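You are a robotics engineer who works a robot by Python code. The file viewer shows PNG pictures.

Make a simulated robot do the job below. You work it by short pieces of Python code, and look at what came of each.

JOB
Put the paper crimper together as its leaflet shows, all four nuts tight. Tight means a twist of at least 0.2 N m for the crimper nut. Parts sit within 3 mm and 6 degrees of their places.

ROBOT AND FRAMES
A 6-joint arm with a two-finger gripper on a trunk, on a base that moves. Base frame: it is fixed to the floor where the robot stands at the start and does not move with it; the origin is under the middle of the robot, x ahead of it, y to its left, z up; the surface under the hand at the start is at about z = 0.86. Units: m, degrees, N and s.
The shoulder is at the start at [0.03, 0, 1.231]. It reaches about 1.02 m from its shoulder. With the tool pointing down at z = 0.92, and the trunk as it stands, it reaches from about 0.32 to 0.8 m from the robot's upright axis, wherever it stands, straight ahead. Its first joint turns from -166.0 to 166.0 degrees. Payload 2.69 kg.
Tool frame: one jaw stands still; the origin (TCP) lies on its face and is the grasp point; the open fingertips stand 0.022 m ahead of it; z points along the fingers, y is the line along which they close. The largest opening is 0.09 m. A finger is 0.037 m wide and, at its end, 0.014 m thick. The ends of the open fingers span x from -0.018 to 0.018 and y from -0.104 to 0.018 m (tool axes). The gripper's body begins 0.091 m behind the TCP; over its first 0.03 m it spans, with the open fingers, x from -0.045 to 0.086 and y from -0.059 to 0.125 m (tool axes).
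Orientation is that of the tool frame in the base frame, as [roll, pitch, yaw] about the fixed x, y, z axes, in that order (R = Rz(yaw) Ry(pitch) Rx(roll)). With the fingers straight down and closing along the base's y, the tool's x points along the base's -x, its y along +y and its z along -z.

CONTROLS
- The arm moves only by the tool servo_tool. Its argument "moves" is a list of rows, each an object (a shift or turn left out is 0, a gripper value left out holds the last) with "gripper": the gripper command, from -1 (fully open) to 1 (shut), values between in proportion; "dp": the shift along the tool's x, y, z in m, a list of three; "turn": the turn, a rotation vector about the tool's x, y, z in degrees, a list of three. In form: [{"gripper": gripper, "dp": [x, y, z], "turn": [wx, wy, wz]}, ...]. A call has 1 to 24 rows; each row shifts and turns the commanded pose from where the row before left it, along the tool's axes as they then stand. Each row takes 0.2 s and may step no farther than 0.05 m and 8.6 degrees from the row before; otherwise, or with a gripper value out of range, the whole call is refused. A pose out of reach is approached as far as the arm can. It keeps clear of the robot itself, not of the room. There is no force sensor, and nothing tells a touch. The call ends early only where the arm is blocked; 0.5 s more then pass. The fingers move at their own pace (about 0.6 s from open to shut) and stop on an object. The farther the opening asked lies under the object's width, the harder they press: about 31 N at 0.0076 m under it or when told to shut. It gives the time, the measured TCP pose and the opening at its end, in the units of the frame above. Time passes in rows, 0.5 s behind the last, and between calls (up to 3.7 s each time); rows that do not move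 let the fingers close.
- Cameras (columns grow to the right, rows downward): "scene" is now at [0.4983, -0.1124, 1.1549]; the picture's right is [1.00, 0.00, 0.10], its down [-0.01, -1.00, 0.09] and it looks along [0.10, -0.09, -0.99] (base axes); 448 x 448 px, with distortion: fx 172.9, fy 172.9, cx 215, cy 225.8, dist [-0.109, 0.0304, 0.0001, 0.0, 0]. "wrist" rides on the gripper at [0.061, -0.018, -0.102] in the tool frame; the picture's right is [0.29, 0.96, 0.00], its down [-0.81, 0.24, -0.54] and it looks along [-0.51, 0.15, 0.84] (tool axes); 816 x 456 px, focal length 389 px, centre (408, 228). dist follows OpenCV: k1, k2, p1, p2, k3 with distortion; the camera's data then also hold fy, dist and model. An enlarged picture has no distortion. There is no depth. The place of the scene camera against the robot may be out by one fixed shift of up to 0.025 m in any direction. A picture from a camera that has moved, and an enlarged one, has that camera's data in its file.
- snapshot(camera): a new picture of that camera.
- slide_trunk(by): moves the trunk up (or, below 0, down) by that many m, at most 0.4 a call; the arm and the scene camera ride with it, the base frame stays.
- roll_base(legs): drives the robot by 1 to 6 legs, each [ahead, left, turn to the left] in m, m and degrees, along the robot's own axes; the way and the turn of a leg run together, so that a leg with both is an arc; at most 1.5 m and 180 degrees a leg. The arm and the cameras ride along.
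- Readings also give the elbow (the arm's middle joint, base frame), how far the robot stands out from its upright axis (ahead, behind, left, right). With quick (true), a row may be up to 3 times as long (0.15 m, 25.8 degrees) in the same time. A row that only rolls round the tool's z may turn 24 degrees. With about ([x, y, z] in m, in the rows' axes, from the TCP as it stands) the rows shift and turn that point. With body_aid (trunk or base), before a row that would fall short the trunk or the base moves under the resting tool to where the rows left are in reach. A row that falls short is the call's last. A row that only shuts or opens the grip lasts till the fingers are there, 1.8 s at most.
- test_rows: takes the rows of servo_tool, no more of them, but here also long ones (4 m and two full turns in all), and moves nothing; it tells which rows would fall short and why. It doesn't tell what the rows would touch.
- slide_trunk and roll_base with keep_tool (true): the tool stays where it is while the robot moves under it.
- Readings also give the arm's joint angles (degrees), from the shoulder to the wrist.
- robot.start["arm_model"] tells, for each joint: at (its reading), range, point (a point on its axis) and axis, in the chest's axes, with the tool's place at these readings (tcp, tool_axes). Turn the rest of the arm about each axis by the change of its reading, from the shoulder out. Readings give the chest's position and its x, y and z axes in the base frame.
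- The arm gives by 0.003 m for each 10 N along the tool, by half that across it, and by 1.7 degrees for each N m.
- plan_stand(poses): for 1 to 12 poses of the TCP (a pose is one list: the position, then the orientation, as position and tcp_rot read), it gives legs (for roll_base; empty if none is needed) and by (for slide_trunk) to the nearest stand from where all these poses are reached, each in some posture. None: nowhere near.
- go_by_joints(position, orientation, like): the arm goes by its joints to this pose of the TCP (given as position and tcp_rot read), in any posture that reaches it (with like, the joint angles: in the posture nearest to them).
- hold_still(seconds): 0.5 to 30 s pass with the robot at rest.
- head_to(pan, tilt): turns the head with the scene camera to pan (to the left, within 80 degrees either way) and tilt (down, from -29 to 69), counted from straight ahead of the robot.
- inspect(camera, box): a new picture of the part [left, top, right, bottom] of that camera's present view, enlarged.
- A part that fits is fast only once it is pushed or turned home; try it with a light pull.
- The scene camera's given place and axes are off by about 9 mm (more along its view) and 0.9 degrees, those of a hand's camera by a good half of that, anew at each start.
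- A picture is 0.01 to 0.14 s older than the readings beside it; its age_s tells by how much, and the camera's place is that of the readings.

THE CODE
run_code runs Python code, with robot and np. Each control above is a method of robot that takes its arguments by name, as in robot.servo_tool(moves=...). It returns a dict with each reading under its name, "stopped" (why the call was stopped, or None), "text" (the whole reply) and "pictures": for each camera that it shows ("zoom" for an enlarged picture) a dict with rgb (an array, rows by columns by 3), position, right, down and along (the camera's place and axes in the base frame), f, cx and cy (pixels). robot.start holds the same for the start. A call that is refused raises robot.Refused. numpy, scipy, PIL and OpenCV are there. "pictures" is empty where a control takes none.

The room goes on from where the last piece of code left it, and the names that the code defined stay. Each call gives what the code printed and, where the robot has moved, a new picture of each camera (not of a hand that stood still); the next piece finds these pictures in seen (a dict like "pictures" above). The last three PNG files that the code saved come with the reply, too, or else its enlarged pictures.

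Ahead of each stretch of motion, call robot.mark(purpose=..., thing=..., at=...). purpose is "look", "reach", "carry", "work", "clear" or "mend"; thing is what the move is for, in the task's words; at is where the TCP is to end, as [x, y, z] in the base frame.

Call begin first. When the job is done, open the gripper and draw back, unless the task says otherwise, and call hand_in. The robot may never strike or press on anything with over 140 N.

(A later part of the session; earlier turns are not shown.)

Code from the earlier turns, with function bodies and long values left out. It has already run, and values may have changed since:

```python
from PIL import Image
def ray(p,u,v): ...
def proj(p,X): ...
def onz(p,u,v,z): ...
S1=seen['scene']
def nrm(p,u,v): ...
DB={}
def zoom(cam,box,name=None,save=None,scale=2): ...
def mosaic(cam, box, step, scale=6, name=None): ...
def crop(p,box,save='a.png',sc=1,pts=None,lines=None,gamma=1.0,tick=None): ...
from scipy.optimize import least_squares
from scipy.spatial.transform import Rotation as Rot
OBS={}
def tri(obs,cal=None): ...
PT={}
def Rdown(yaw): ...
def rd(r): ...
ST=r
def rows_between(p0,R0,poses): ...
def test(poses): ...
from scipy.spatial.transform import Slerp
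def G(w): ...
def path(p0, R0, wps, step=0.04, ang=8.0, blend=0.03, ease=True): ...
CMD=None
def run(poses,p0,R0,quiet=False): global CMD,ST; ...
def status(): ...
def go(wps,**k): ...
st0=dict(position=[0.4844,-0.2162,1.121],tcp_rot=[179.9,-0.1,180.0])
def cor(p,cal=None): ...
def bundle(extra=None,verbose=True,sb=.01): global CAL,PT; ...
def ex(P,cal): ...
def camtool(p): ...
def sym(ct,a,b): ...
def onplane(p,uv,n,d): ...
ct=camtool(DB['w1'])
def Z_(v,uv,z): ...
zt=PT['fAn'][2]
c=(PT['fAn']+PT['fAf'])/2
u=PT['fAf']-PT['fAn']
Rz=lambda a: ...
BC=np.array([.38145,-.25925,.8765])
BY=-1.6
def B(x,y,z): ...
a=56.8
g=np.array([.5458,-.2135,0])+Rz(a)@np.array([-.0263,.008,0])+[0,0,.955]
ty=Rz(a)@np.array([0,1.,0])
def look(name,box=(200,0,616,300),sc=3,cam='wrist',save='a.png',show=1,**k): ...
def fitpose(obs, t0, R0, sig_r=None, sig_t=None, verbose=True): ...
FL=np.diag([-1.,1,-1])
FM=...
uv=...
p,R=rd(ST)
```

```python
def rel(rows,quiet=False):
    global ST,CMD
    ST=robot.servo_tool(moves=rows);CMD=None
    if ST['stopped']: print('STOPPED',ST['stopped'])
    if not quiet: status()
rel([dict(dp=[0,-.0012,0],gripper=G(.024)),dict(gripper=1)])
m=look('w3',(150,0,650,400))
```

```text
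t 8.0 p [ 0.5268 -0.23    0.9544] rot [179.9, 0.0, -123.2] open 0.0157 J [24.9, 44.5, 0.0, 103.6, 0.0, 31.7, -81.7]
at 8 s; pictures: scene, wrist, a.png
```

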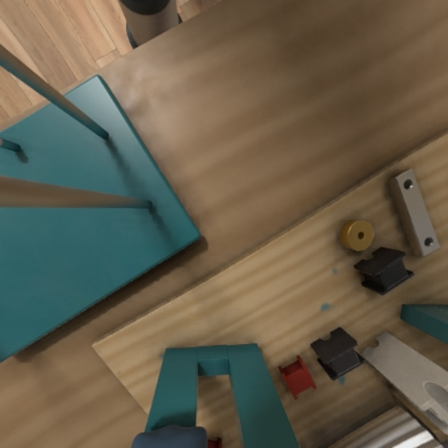

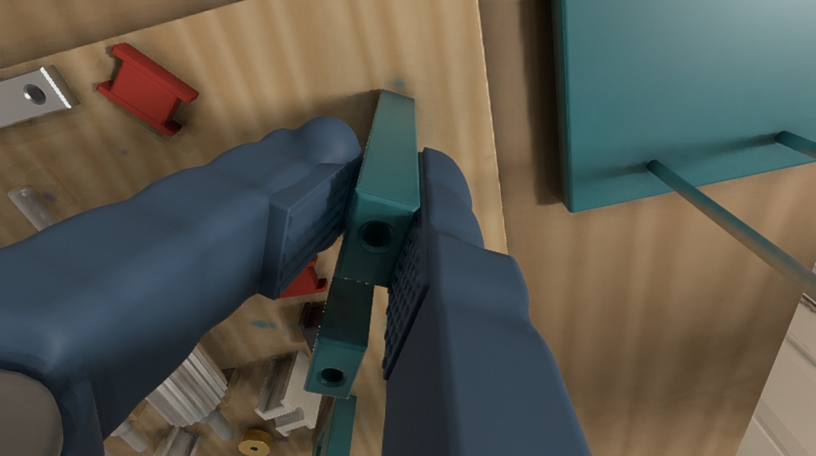

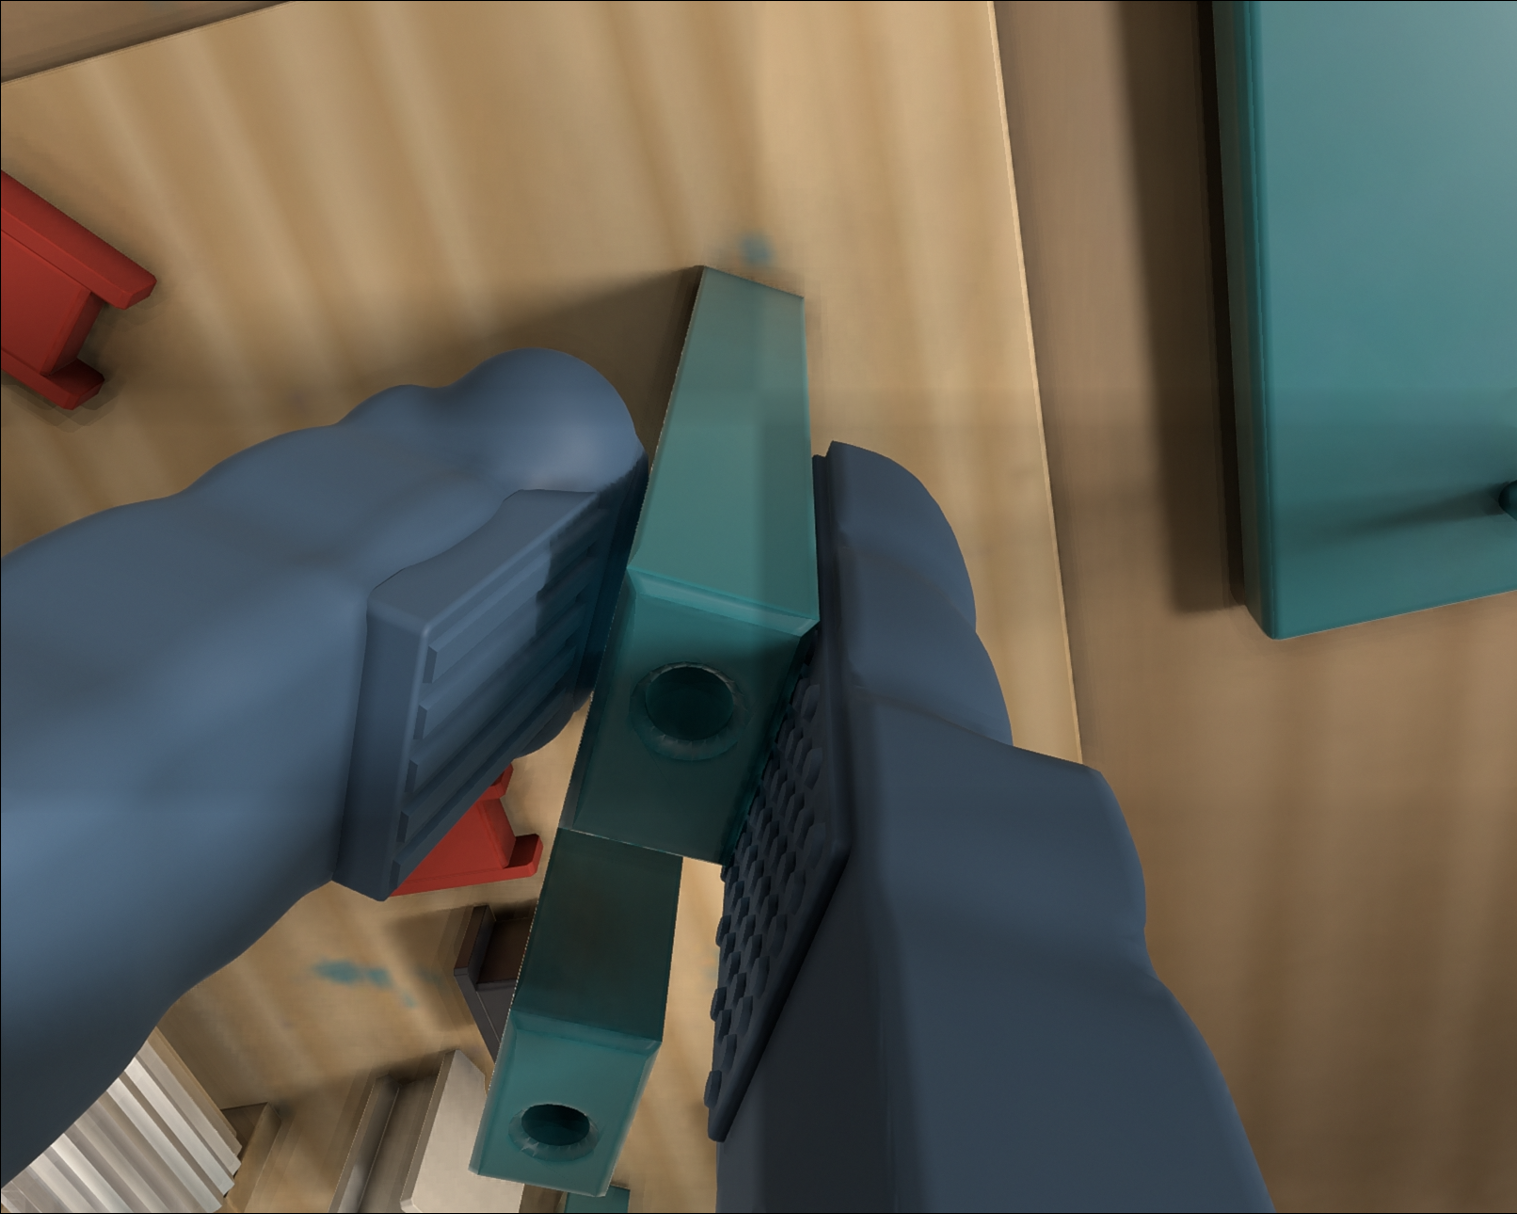

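```python
ct=camtool(DB['w3'])
print('mov rear',sym(ct,(425,630),(385,897)),'front',onplane(ct,(598,492),[1,0,0],.0133))
print('tip',onplane(ct,(645,455),[1,0,0],.0133),onplane(ct,(645,455),[1,0,0],.016),onplane(ct,(645,455),[0,1,0],-.0157))
uv=[(626,570),(819,621),(560,827),(510,1010),(662,1041),(605,1196),(469,1170),(701,265),(803,297),(688,711),(555,1131)]
M=FM[[0,1,3,4,5,6,7,8,9,10,11]]
t,R=fitpose([(ct,M,uv)],np.array([-.026,-.008,-.02]),FL)
t,R=fitpose([(cor('w3'),M,uv)],np.array([.5458,-.2135,.975]),Rz(56.8))
p,R=rd(ST);print(R.T@(DB['w3']['position']-p),DB['w3']['position']-DB['w2']['position'])
for i in range(3):
    s=robot.snapshot(camera='wrist');print(s['pictures']['wrist']['position'],s.get('position'))
print(s['text'])
```

```text
mov rear (array([ 12.8064, -27.1303, -32.712 ]), array([ 1.4575,  0.236 , -1.6966, -0.2747])) front [ 0.0133 -0.0192 -0.0044]
tip [ 0.0133 -0.0161  0.0069] [ 0.016  -0.016   0.0004] [ 0.0298 -0.0157 -0.0333]
fit t [-25.1   -7.27 -20.37] rot [ 0.09 -0.16  0.13] res [ 2.  0. -4. -0.  0.  1.  2.  2. -2.  1. -2. -0.  1.  1.  4.  0. -3. -2.  1. -6. -0. -2.]
fit t [ 546.79 -214.    974.31] rot [ 0.08 -0.08 -0.  ] res [ 2.  0. -4. -0.  0.  1.  2.  2. -2.  1. -2. -0.  1.  1.  4.  0. -3. -2.  1. -6. -0. -2.]
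[ 0.062  -0.0185 -0.1016] [ 0.0035 -0.0003 -0.0005]
[ 0.5085 -0.2921  1.056 ] None
[ 0.5085 -0.2921  1.056 ] None
[ 0.5085 -0.2921  1.056 ] None
taken
at 8 s; pictures: none, as the robot has not moved
```

```python
S1['st']=st0;S1['cam']='scene'
def totool(c,st):
    p,R=rd(st);q=dict(c);q.update(position=R.T@(c['position']-p),right=R.T@c['right'],down=R.T@c['down'],along=R.T@c['along']);return q
s1t=totool(cor(S1),st0);print(s1t['position'])
pts=proj(s1t,[[s*.013,-.0711,-.0357] for s in(1,-1)]+[[s*.013,-.0869,-.0103] for s in(1,-1)]+[[s*.013,-.096,-.002] for s in(1,-1)])
crop(S1,[80,260,200,400],'a.png',9,pts=pts,gamma=.5)
s1m=totool(cor('s1'),st0)
ln=[proj(s1m,[[-.0144,.0036,z],[.0144,.0036,z]]) for z in(.022,.012)]+[proj(s1m,[[-.0185,.018,z],[.0185,.018,z]]) for z in(.022,.012)]
crop('s1',[0,600,800,1200],'b.png',1.5,lines=ln,gamma=.6)
```

```text
[-0.0377  0.0394 -0.0762]
at 8 s; pictures: a.png, b.png
```

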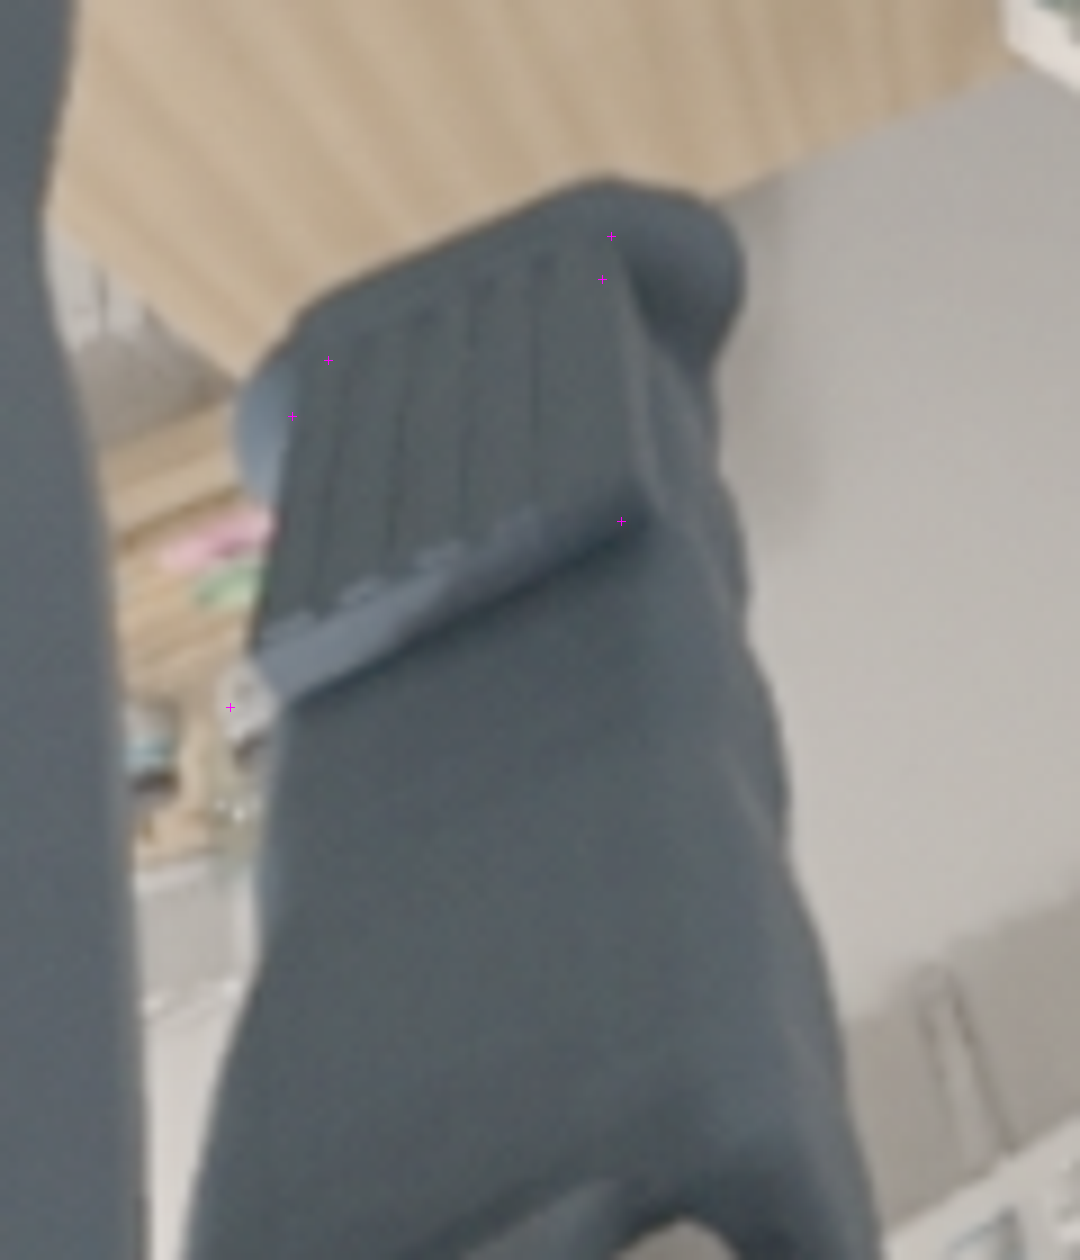

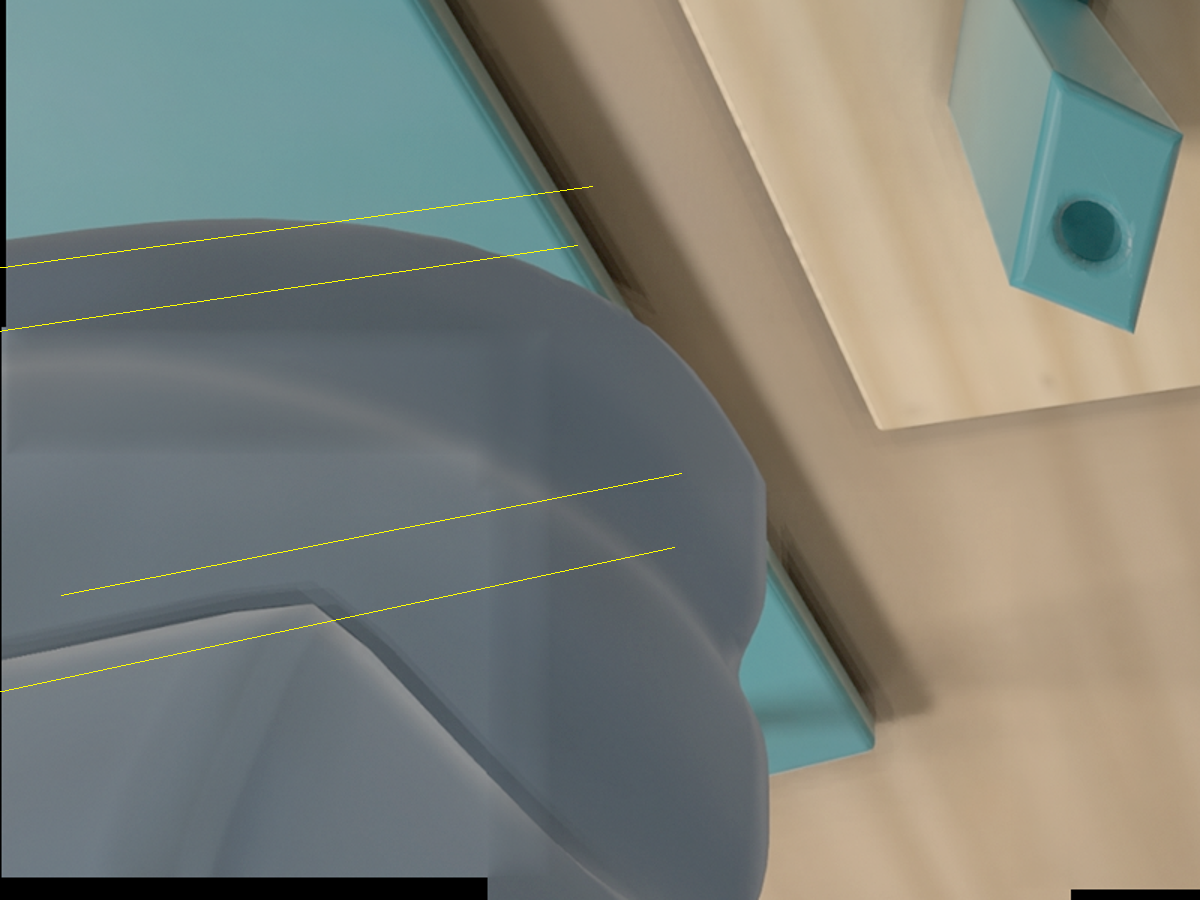

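```python
z=zoom('scene',[120,380,230,448]);z['st']=ST
zt_=totool(cor(z),ST);print(zt_['position'])
ln=[proj(zt_,[[-.0185,y,zz],[.0185,y,zz]]) for y,zz in[(.004,.022),(.018,.022),(.004,.012)]]
t,R=np.array([-25.1,-7.27,-20.37])/1e3,FL
ln+=[proj(zt_,np.array([[x,8,0],[x,8,-105]])/1e3@R.T+t) for x in(-40,-12.5,12.5,40)]+[proj(zt_,np.array([[-40,8,-105],[40,8,-105]])/1e3@R.T+t)]
crop(z,[0,0,448,448],'a.png',2.5,lines=ln,gamma=.6)
```

```text
[-0.017   0.1192 -0.0484]
at 8 s; pictures: a.png
```

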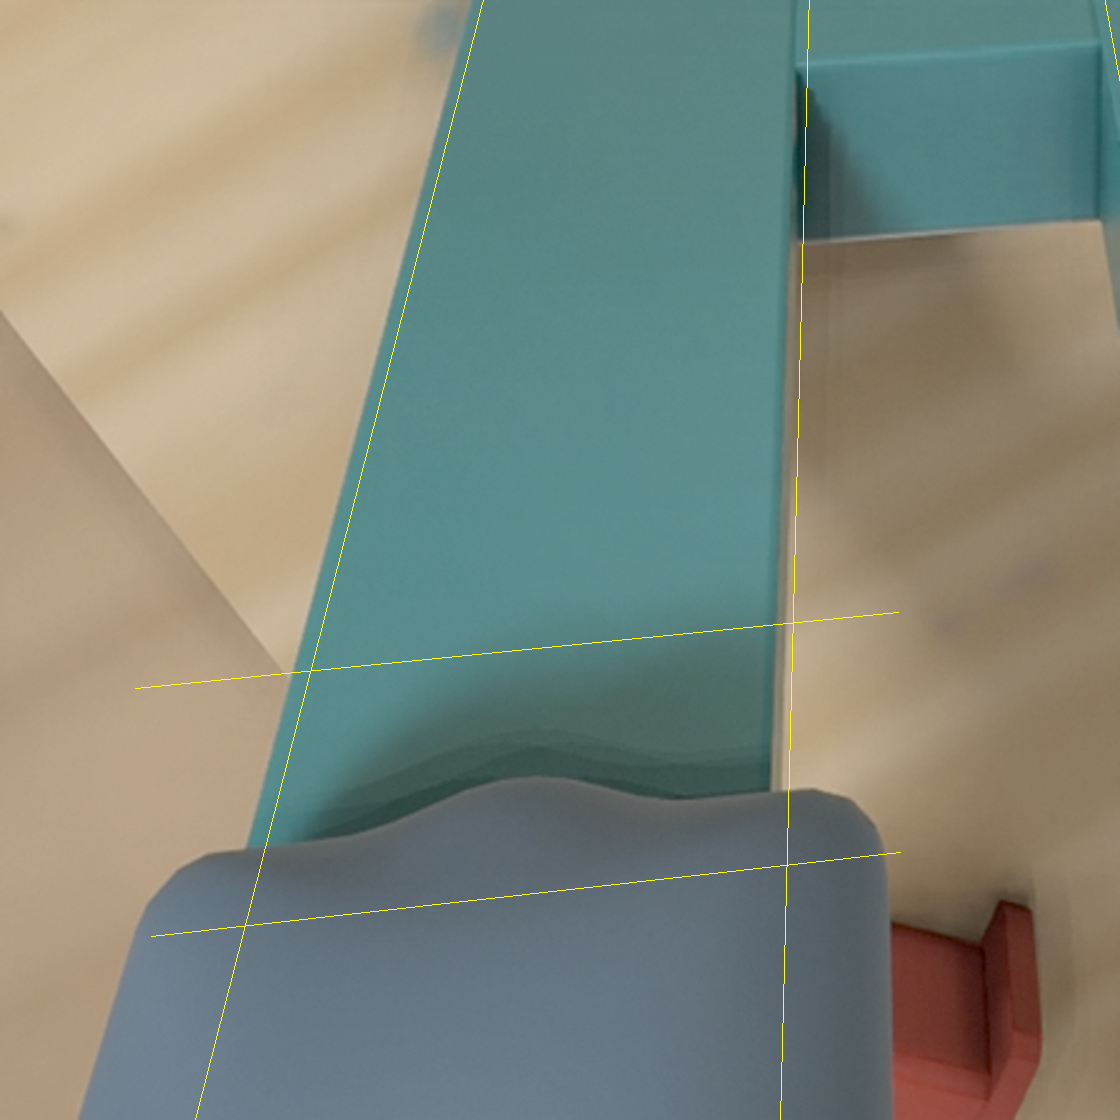

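```python
hand=np.array([-.0251,-.0074,-.0204])   # frame top centre in the tool frame
def tcp_for(obj,hand,R): return np.array(obj)-R@hand
Rb=Rdown(BY)
tgt=tcp_for(B(0,-.08,.1215+.105+.007),hand,Rb);print(tgt)
p,R=rd(ST)
robot.mark(purpose='carry',thing='side frame',at=(tgt-[0,0,.128]).tolist())
go([(p+[0,0,.06],R),([.48,-.28,1.11],Rdown(30)),(tgt+[.01,0,.018],Rb),(tgt,Rb)],blend=.04)
m=look('w4',(0,0,816,456),sc=2,save='a.png')
m=look('s4',(100,180,400,448),sc=5,cam='scene',save='b.png')
```

```text
[ 0.3543 -0.3311  1.0896]
t 10.7 p [ 0.3537 -0.3296  1.0883] rot [-179.9, 0.0, 178.1] open 0.0157 J [45.7, 22.1, 0.0, 118.4, 0.0, 39.2, -43.9]
  err mm [-0.6  1.5 -1.3] deg [-0.1  0.  -0.3]
at 11 s; pictures: scene, wrist, a.png, b.png
```

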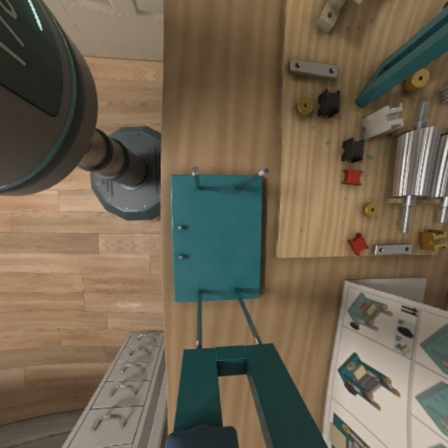

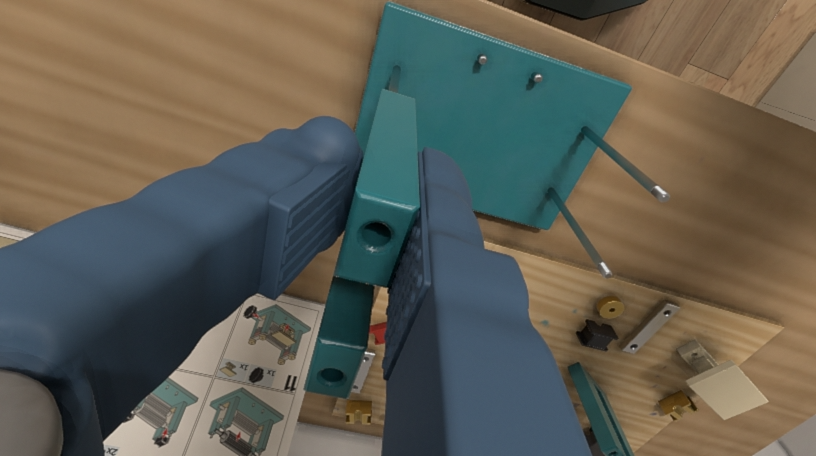

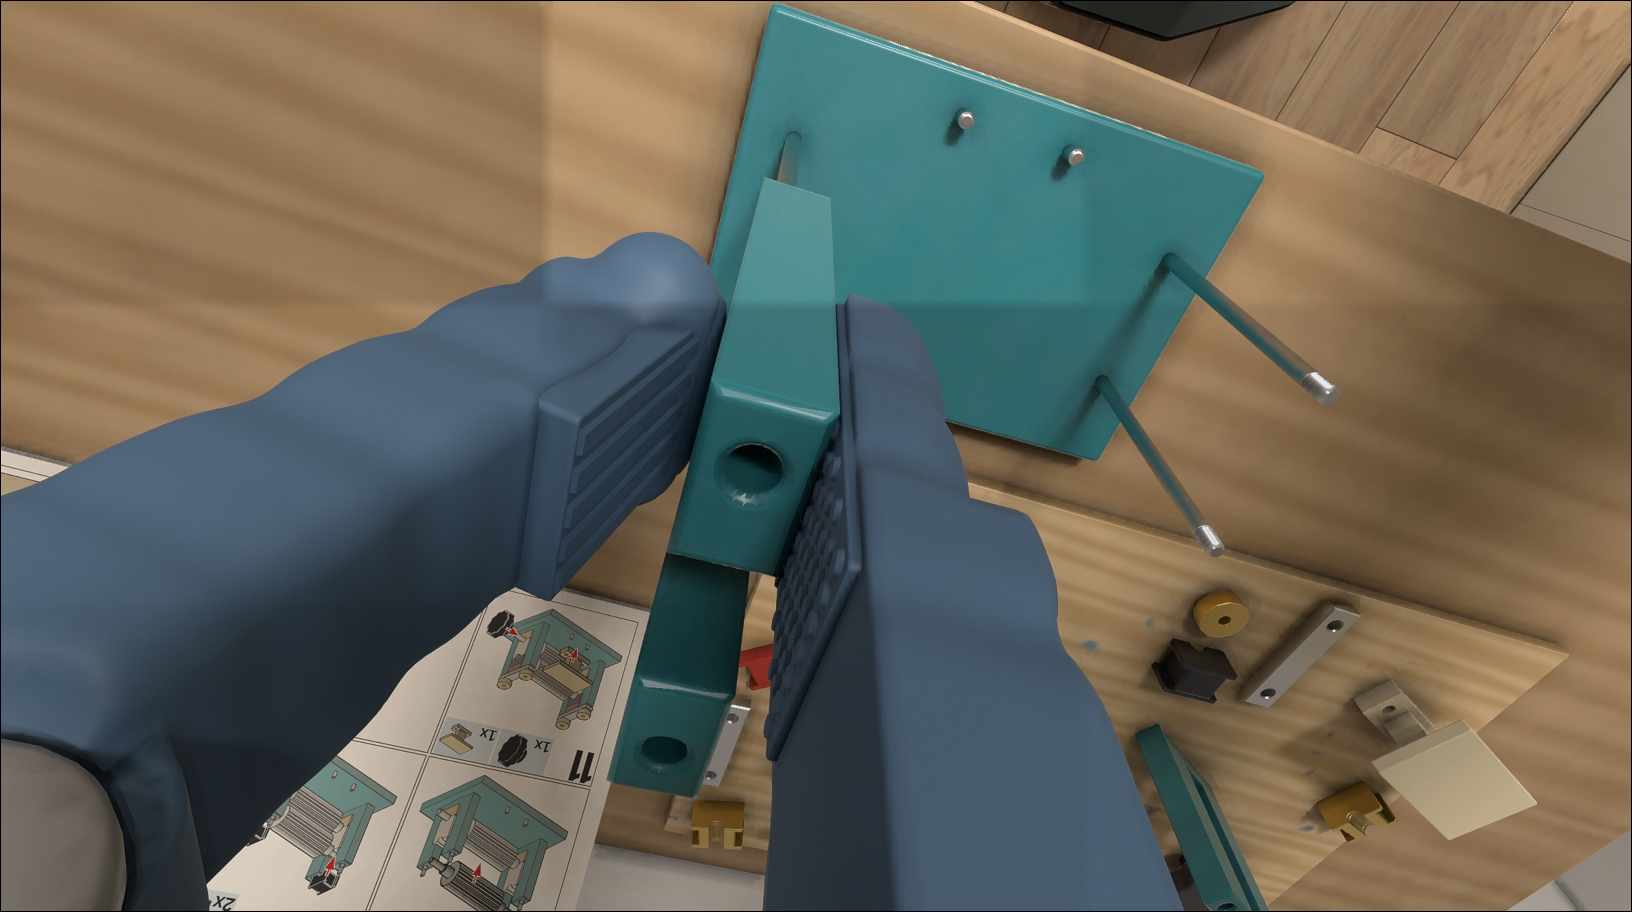

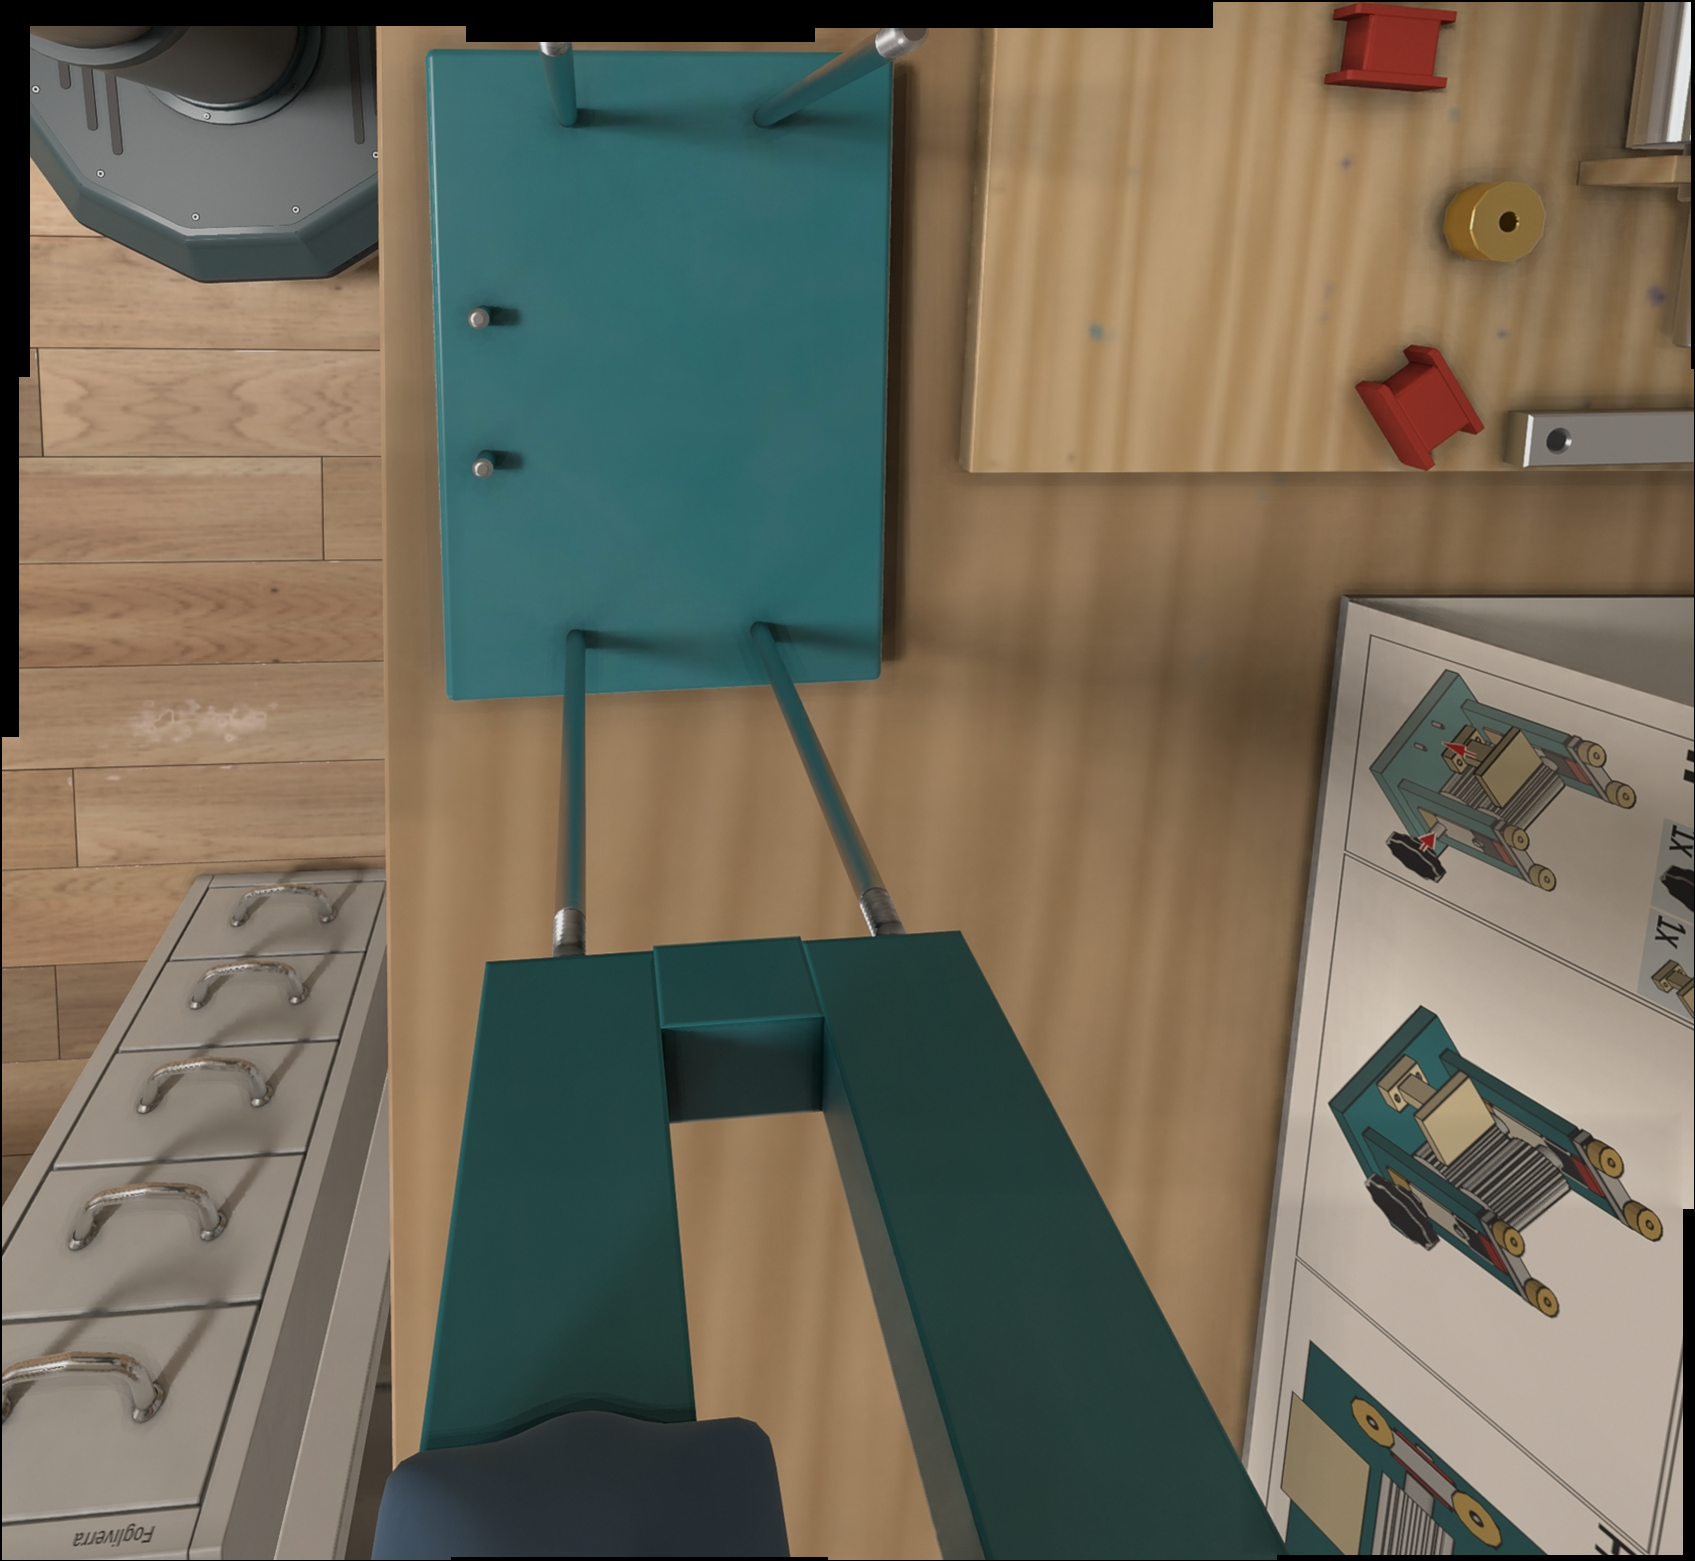

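```python
OBS['w4']=dict(pR=(966,119),pL=(1076,156),LN=(1327,395),LF=(1215,550),n1=(1224,620),sAn=(1335,626),sAf=(1268,693),sBn=(733,718),sBf=(711,775),bNL=(1568,655),p1=(1150,622),p2=(1090,646),p3=(1308,829),th=(1388,709))
OBS['s4']=dict(pL=(478,319),pR=(482,468),n2=(1509,221),sBn=(1559,440),bNR=(972,471),p5=(1502,333),p6=(1346,162),lf=(1346,597))
z=zoom('scene',[185,160,275,190],'s4b');z['st']=ST
crop(z,[0,120,448,330],'b.png',3)
sd=bundle(ex)
for k in('LN','LF','pL','pR','bNR','fAn'): print(k,PT[k],sd[k])
z=zoom('wrist',[340,50,476,126],'w4z');z['st']=ST;z['dpose']=DB['w4']['dpose']
crop(z,[200,0,616,456],'a.png',2)
```

```text
s2 rms 0.62 worst fAb 1.5 [-0.11 -0.08 -0.04] [ 0.03 -0.    0.01]
w0 rms 0.85 worst p5 1.5 [ 0.22 -0.26  0.07] [-0.    0.02  0.05]
s1 rms 0.57 worst bNR 1.0 [ 0.11  0.14 -0.02] [ 0.02  0.   -0.01]
w1 rms 0.78 worst fAn 1.6 [-0.11 -0.01 -0.29] [ 0.06  0.01 -0.01]
s3 rms 0.91 worst fAb 1.8 [ 0.02  0.03 -0.03] [-0.08 -0.04  0.  ]
w4 rms 0.69 worst LF 1.2 [-0.09  0.23  0.22] [-0.06  0.03 -0.02]
s4 rms 0.76 worst bNR 1.6 [-0.03 -0.05  0.09] [ 0.02 -0.04 -0.  ]
cost 28.29894999010764
scene [ -2.7  -0.7 -16.5] [-0.7  -0.45  0.1 ] [-0.7 -0.   1.4 -6.5 14.9 -0.9]
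wrist [2.1 3.1 1.7] [ 0.12 -0.11 -0.44] sd [0.9 2.1 3.1] [0.09 0.12 0.12]
LN [ 0.3541 -0.1796  0.9971] [0.0008 0.0008 0.0037]
LF [ 0.4122 -0.1806  0.9977] [0.0008 0.0008 0.0037]
pL [ 0.3265 -0.2368  0.8871] [0.0009 0.0009 0.0038]
pR [ 0.3253 -0.2807  0.8872] [0.0009 0.0009 0.0038]
bNR [ 0.4802 -0.295   0.8705] [0.0009 0.001  0.0038]
fAn [ 0.5295 -0.238   0.9751] [0.0009 0.0009 0.0037]
at 11 s; pictures: b.png, a.png
```

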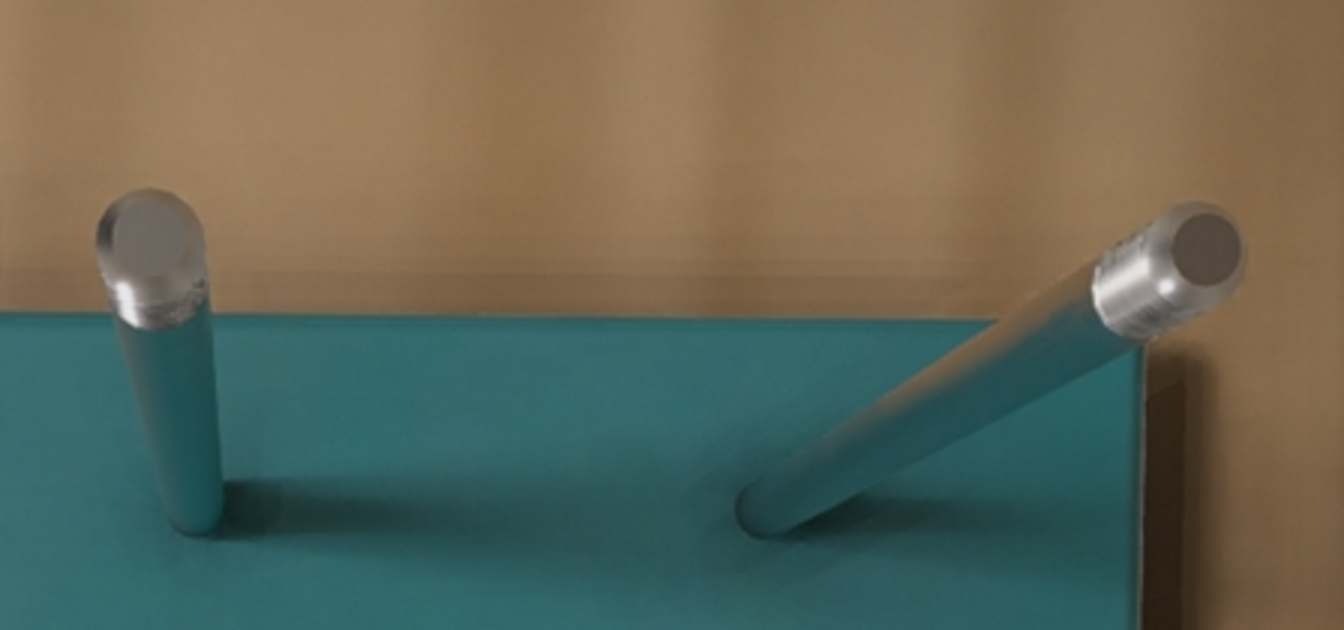

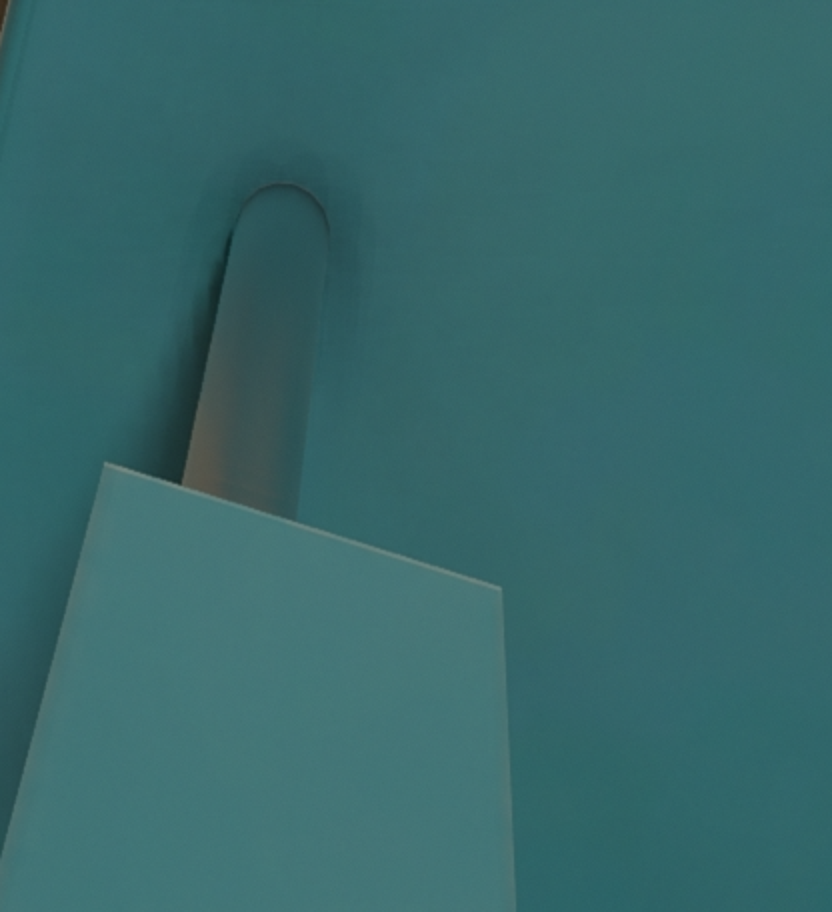

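```python
DB['s4b']['dpose']=DB['s4']['dpose']
print('LN',tri([('s4b',(148/3,120+239/3)),('w4',OBS['w4']['LN']),('s2',OBS['s2']['LN'])]),'LF',tri([('s4b',(1206/3,120+249/3)),('w4',OBS['w4']['LF']),('w1',OBS['w1']['LF'])]))
BM=dict(LN=[-.029,.08,.1215],LF=[.029,.08,.1215],RN=[-.029,-.08,.1215],RF=[.029,-.08,.1215],pL=[-.056,.022,.011],pR=[-.056,-.022,.011])
ob=[(cor(v),[BM[k] for k in BM if k in OBS[v]],[OBS[v][k] for k in BM if k in OBS[v]]) for v in('s2','w1','s3','w4','s4')]
ob+=[(cor('s4b'),[BM['LN'],BM['LF']],[(148/3,120+239/3),(1206/3,120+249/3)]),(cor('w4z'),[[-.029,-.08,0]],[(341.5,114.5)]),(cor('s4'),[[-.029,-.08,.1113],[.029,-.08,.1113]],[(569,920),(877,901)])]
tb,Rb_=fitpose(ob,BC,Rz(BY),sig_r=[.05,.05,3])
uv4=[(714,378),(839,413),(668,551),(635,676),(733,696),(697,797),(607,781),(752,473),(663,754)]
tf,Rf=fitpose([(cor('w4'),FM[[0,1,3,4,5,6,7,10,11]],uv4),(cor('w4z'),np.array([[-40,-7.8,-105],[-40,7.8,-105]])/1e3,[(252.5,231.5),(450.5,294)]),(cor('s4'),np.array([[-40,7.8,-105],[40,7.8,-105]])/1e3,[(486,962),(960,931)])],B(0,-.08,.2335),Rz(BY))
for k,s in(('RN',-1),('RF',1)):
    print(k,np.round(((tb+Rb_@BM[k])-(tf+Rf@[s*.029,0,-.105]))*1e3,2))
```

```text
LN [ 0.3541 -0.1795  0.9971] LF [ 0.4122 -0.1807  0.9975]
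fit t [ 381.34 -260.14  875.96] rot [-0.04 -0.11  0.1 ] res [ 0. -0.  1.  1.  1.  1.  1.  0. -1. -1. -1. -1. -0. -3. -0.  0. -0. -3.  0. -3.  2.  0.  0.  0.  0. -1.  0. -1. -2. -1. -2.  0.  1. -0.  1. -0. -1.
  2.  2.  0. -1. -2. -1. -3.  0.]
fit t [ 376.04 -338.5  1110.24] rot [-0.16 -0.41 -0.32] res [-1.  2. -1.  1. -0.  1.  0. -1.  1. -0. -1.  2. -0.  1.  1. -3.  1. -0.  3. -1. -2. -2.  2. -1.  3.  0.]
RN [ 2.21 -1.44 -7.58]
RF [ 2.22 -1.01 -7.88]
at 11 s; pictures: none, as the robot has not moved
```

```python
def nudge(d,rot=(0,0,0),about=None,n=1,grip=None,extra=(),quiet=False):
    # world shift d (m) and world turn (deg) about a world point, as rows relative to the commanded pose
    p,R=rd(ST);dR=Rot.from_rotvec(np.radians(rot)).as_matrix()
    c=p if about is None else np.array(about)
    p1=c+dR@(p-c)+np.array(d);R1=dR@R
    sl=Slerp([0,1],Rot.from_matrix([R,R1]))
    poses=[(p+(p1-p)*(i+1)/n,sl((i+1)/n).as_matrix(),grip) for i in range(n)]
    for e in extra:
        p1=p1+np.array(e[0]);poses.append((p1,R1,e[1] if len(e)>1 else None))
    return run(poses,p,R,quiet)
nudge([.0022,-.0012,-.005],(.1,.3,.42),about=tf+Rf@[0,0,-.105])
z=zoom('wrist',[340,50,476,126],'w5z');z['st']=ST
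im1=crop(z,[200,0,616,456],None,2)
z=zoom('scene',[175,315,285,360],'s5z');z['st']=ST
im2=crop(z,[0,120,448,330],None,2.6)
def side(ims,save='a.png',vert=False):
    if vert:
        o=Image.new('RGB',(max(i.width for i in ims),sum(i.height for i in ims)));y=0
        for i in ims: o.paste(i,(0,y));y+=i.height
    else:
        o=Image.new('RGB',(sum(i.width for i in ims),max(i.height for i in ims)));x=0
        for i in ims: o.paste(i,(x,0));x+=i.width
    o.save(save)
im1.save('a.png');im2.save('b.png')
```

```text
t 11.3 p [ 0.3547 -0.3322  1.0852] rot [180.0, -0.1, 178.7] open 0.0157 J [45.6, 22.8, 0.0, 117.9, -0.1, 39.1, -44.2]
  err mm [-1.6 -1.1  1.8] deg [ 0.   -0.2   0.18]
at 11 s; pictures: scene, wrist, a.png, b.png
```

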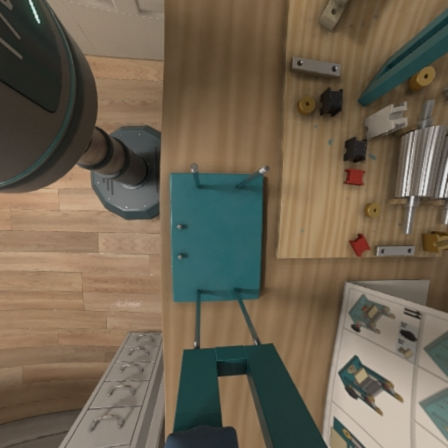

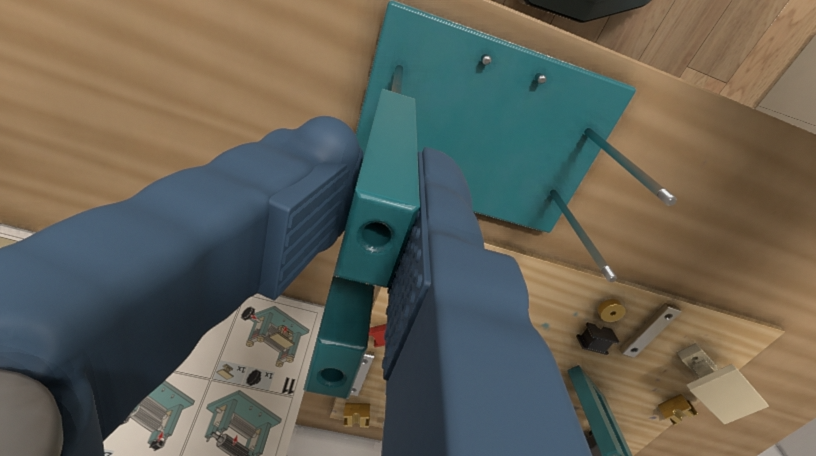

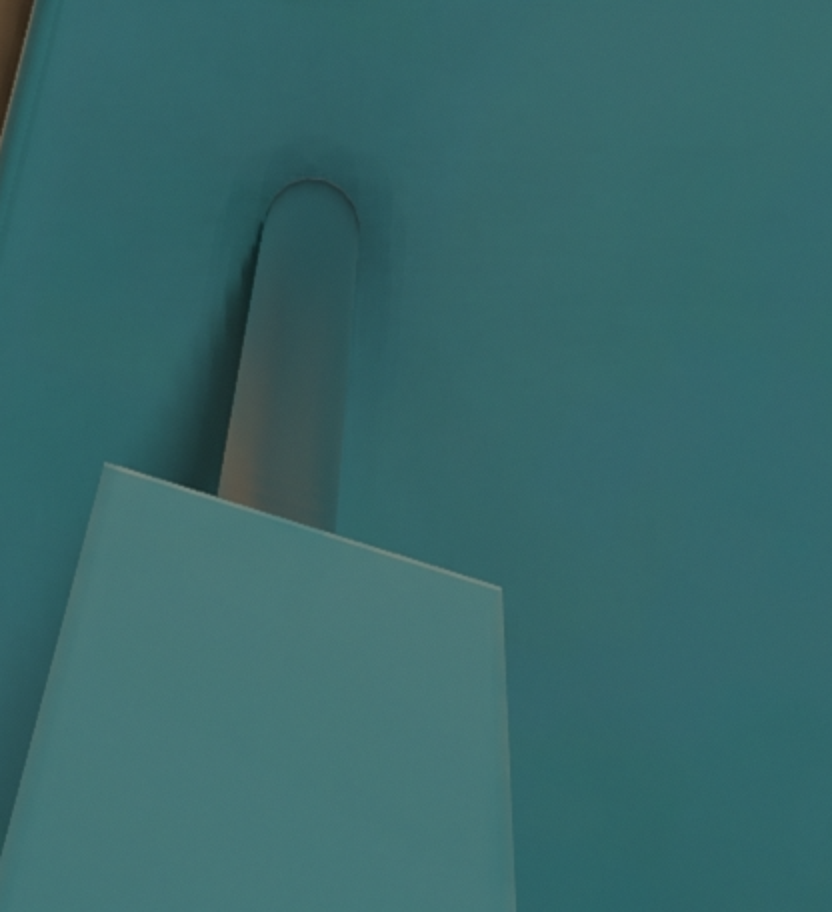

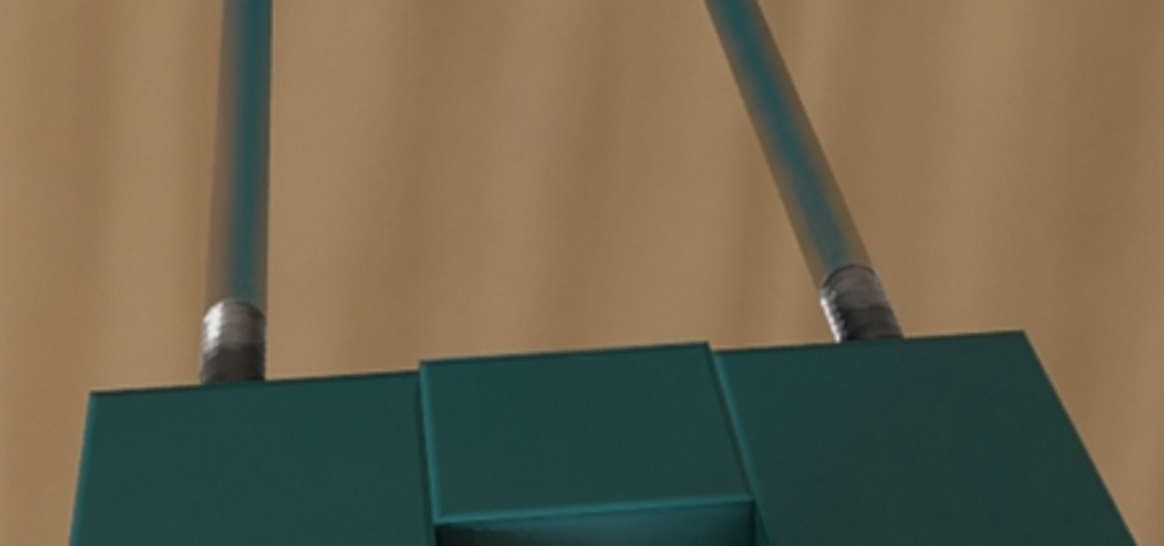

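```python
w=cor('w5z');s=cor('s5z')
# frame bottom corners, from both views with the frame's known pose in the hand
cw=cor('w4z');Rc4=np.array([cw['right'],cw['down'],cw['along']]).T;Rc5=np.array([w['right'],w['down'],w['along']]).T
Rf5=Rc5@Rc4.T@Rf;tf5=w['position']+Rc5@Rc4.T@(tf-cw['position'])
print('frame',tf5,np.degrees(Rot.from_matrix(Rf5@Rz(BY).T).as_rotvec()))
print('scene pred corners',proj(s,np.array([[-40,7.8,-105],[40,7.8,-105]])/1e3@Rf5.T+tf5),'seen',(90/2.6,120+392/2.6),(1024/2.6,120+331/2.6))
for k,sg,uv in(('RN',-1,(234/2.6,120+322/2.6)),('RF',1,(850/2.6,120+289/2.6))):
    h=tf5+Rf5@[sg*.029,0,-.105];hh=h.copy();hh[2]=.9872
    print(k,'hole',h,'pred px',proj(s,hh),'seen',uv)
h=tf5+Rf5@[-.029,0,-.105]
print('wrist rod base',onz(w,200+311/2,226/2,.876)-h)
print('px per mm',s['f']/((h-s['position'])@s['along'])/1e3)
```

```text
frame [ 0.3779 -0.3403  1.1056] [-0.1433 -0.2486  0.2532]
scene pred corners [[ 35.7212 267.5812]
 [393.9788 245.2354]] seen (34.61538461538461, 270.7692307692308) (393.8461538461538, 247.30769230769232)
RN hole [ 0.3494 -0.3399  1.0005] pred px [[ 89.1646 247.9537]] seen (90.0, 243.84615384615384)
RF hole [ 0.4074 -0.3413  1.0007] pred px [[326.0116 232.7595]] seen (326.9230769230769, 231.15384615384613)
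wrist rod base [ 0.0004  0.0002 -0.1245]
px per mm 4.558015930309731
at 11 s; pictures: none, as the robot has not moved
```

```python
nudge([.0003,.0002,-.018],n=3)
z=zoom('wrist',[340,50,476,126],'w6z');z['st']=ST
z=zoom('scene',[175,315,285,360],'s6z');z['st']=ST
side([crop('w6z',[200,0,616,456],None,1),crop('s6z',[0,120,448,330],None,2)])
```

```text
t 12.3 p [ 0.3559 -0.3319  1.066 ] rot [180.0, -0.1, 178.7] open 0.0157 J [45.5, 24.9, 0.0, 118.5, -0.1, 36.6, -44.1]
  err mm [ 0.9  0.1 -1.2] deg [ 0.  0. -0.]
at 12 s; pictures: scene, wrist, a.png
```

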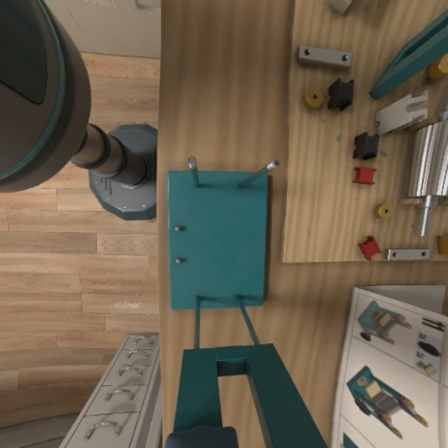

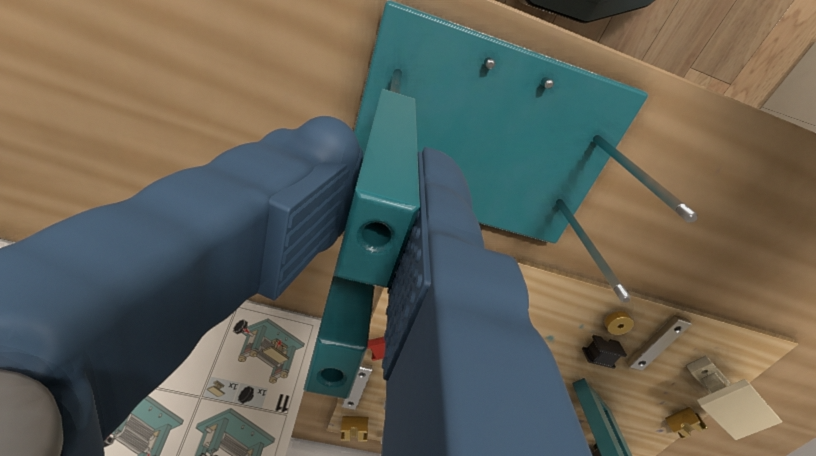

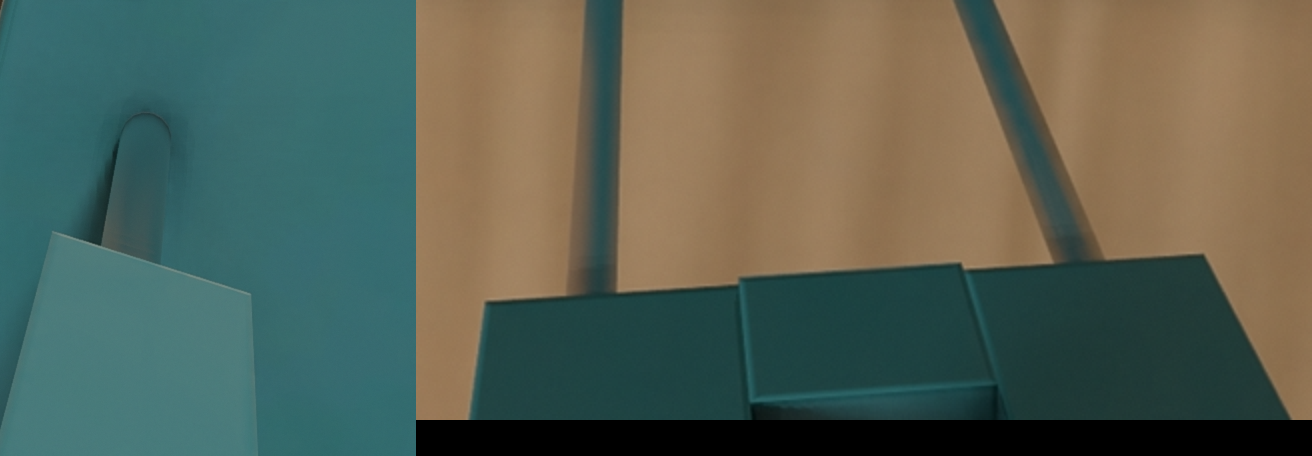

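```python
nudge([0,0,-.1],n=5,extra=[([0,0,-.0062],)])
m=look('w7',(250,0,816,400),sc=2.5)
```

```text
t 13.9 p [ 0.3561 -0.333   0.9626] rot [-179.9, -0.1, 178.7] open 0.0157 J [45.6, 37.3, 0.0, 119.4, -0.2, 23.1, -44.1]
  err mm [ 0.2 -1.1  2.8] deg [-0.1  0.   0. ]
at 14 s; pictures: scene, wrist, a.png
```

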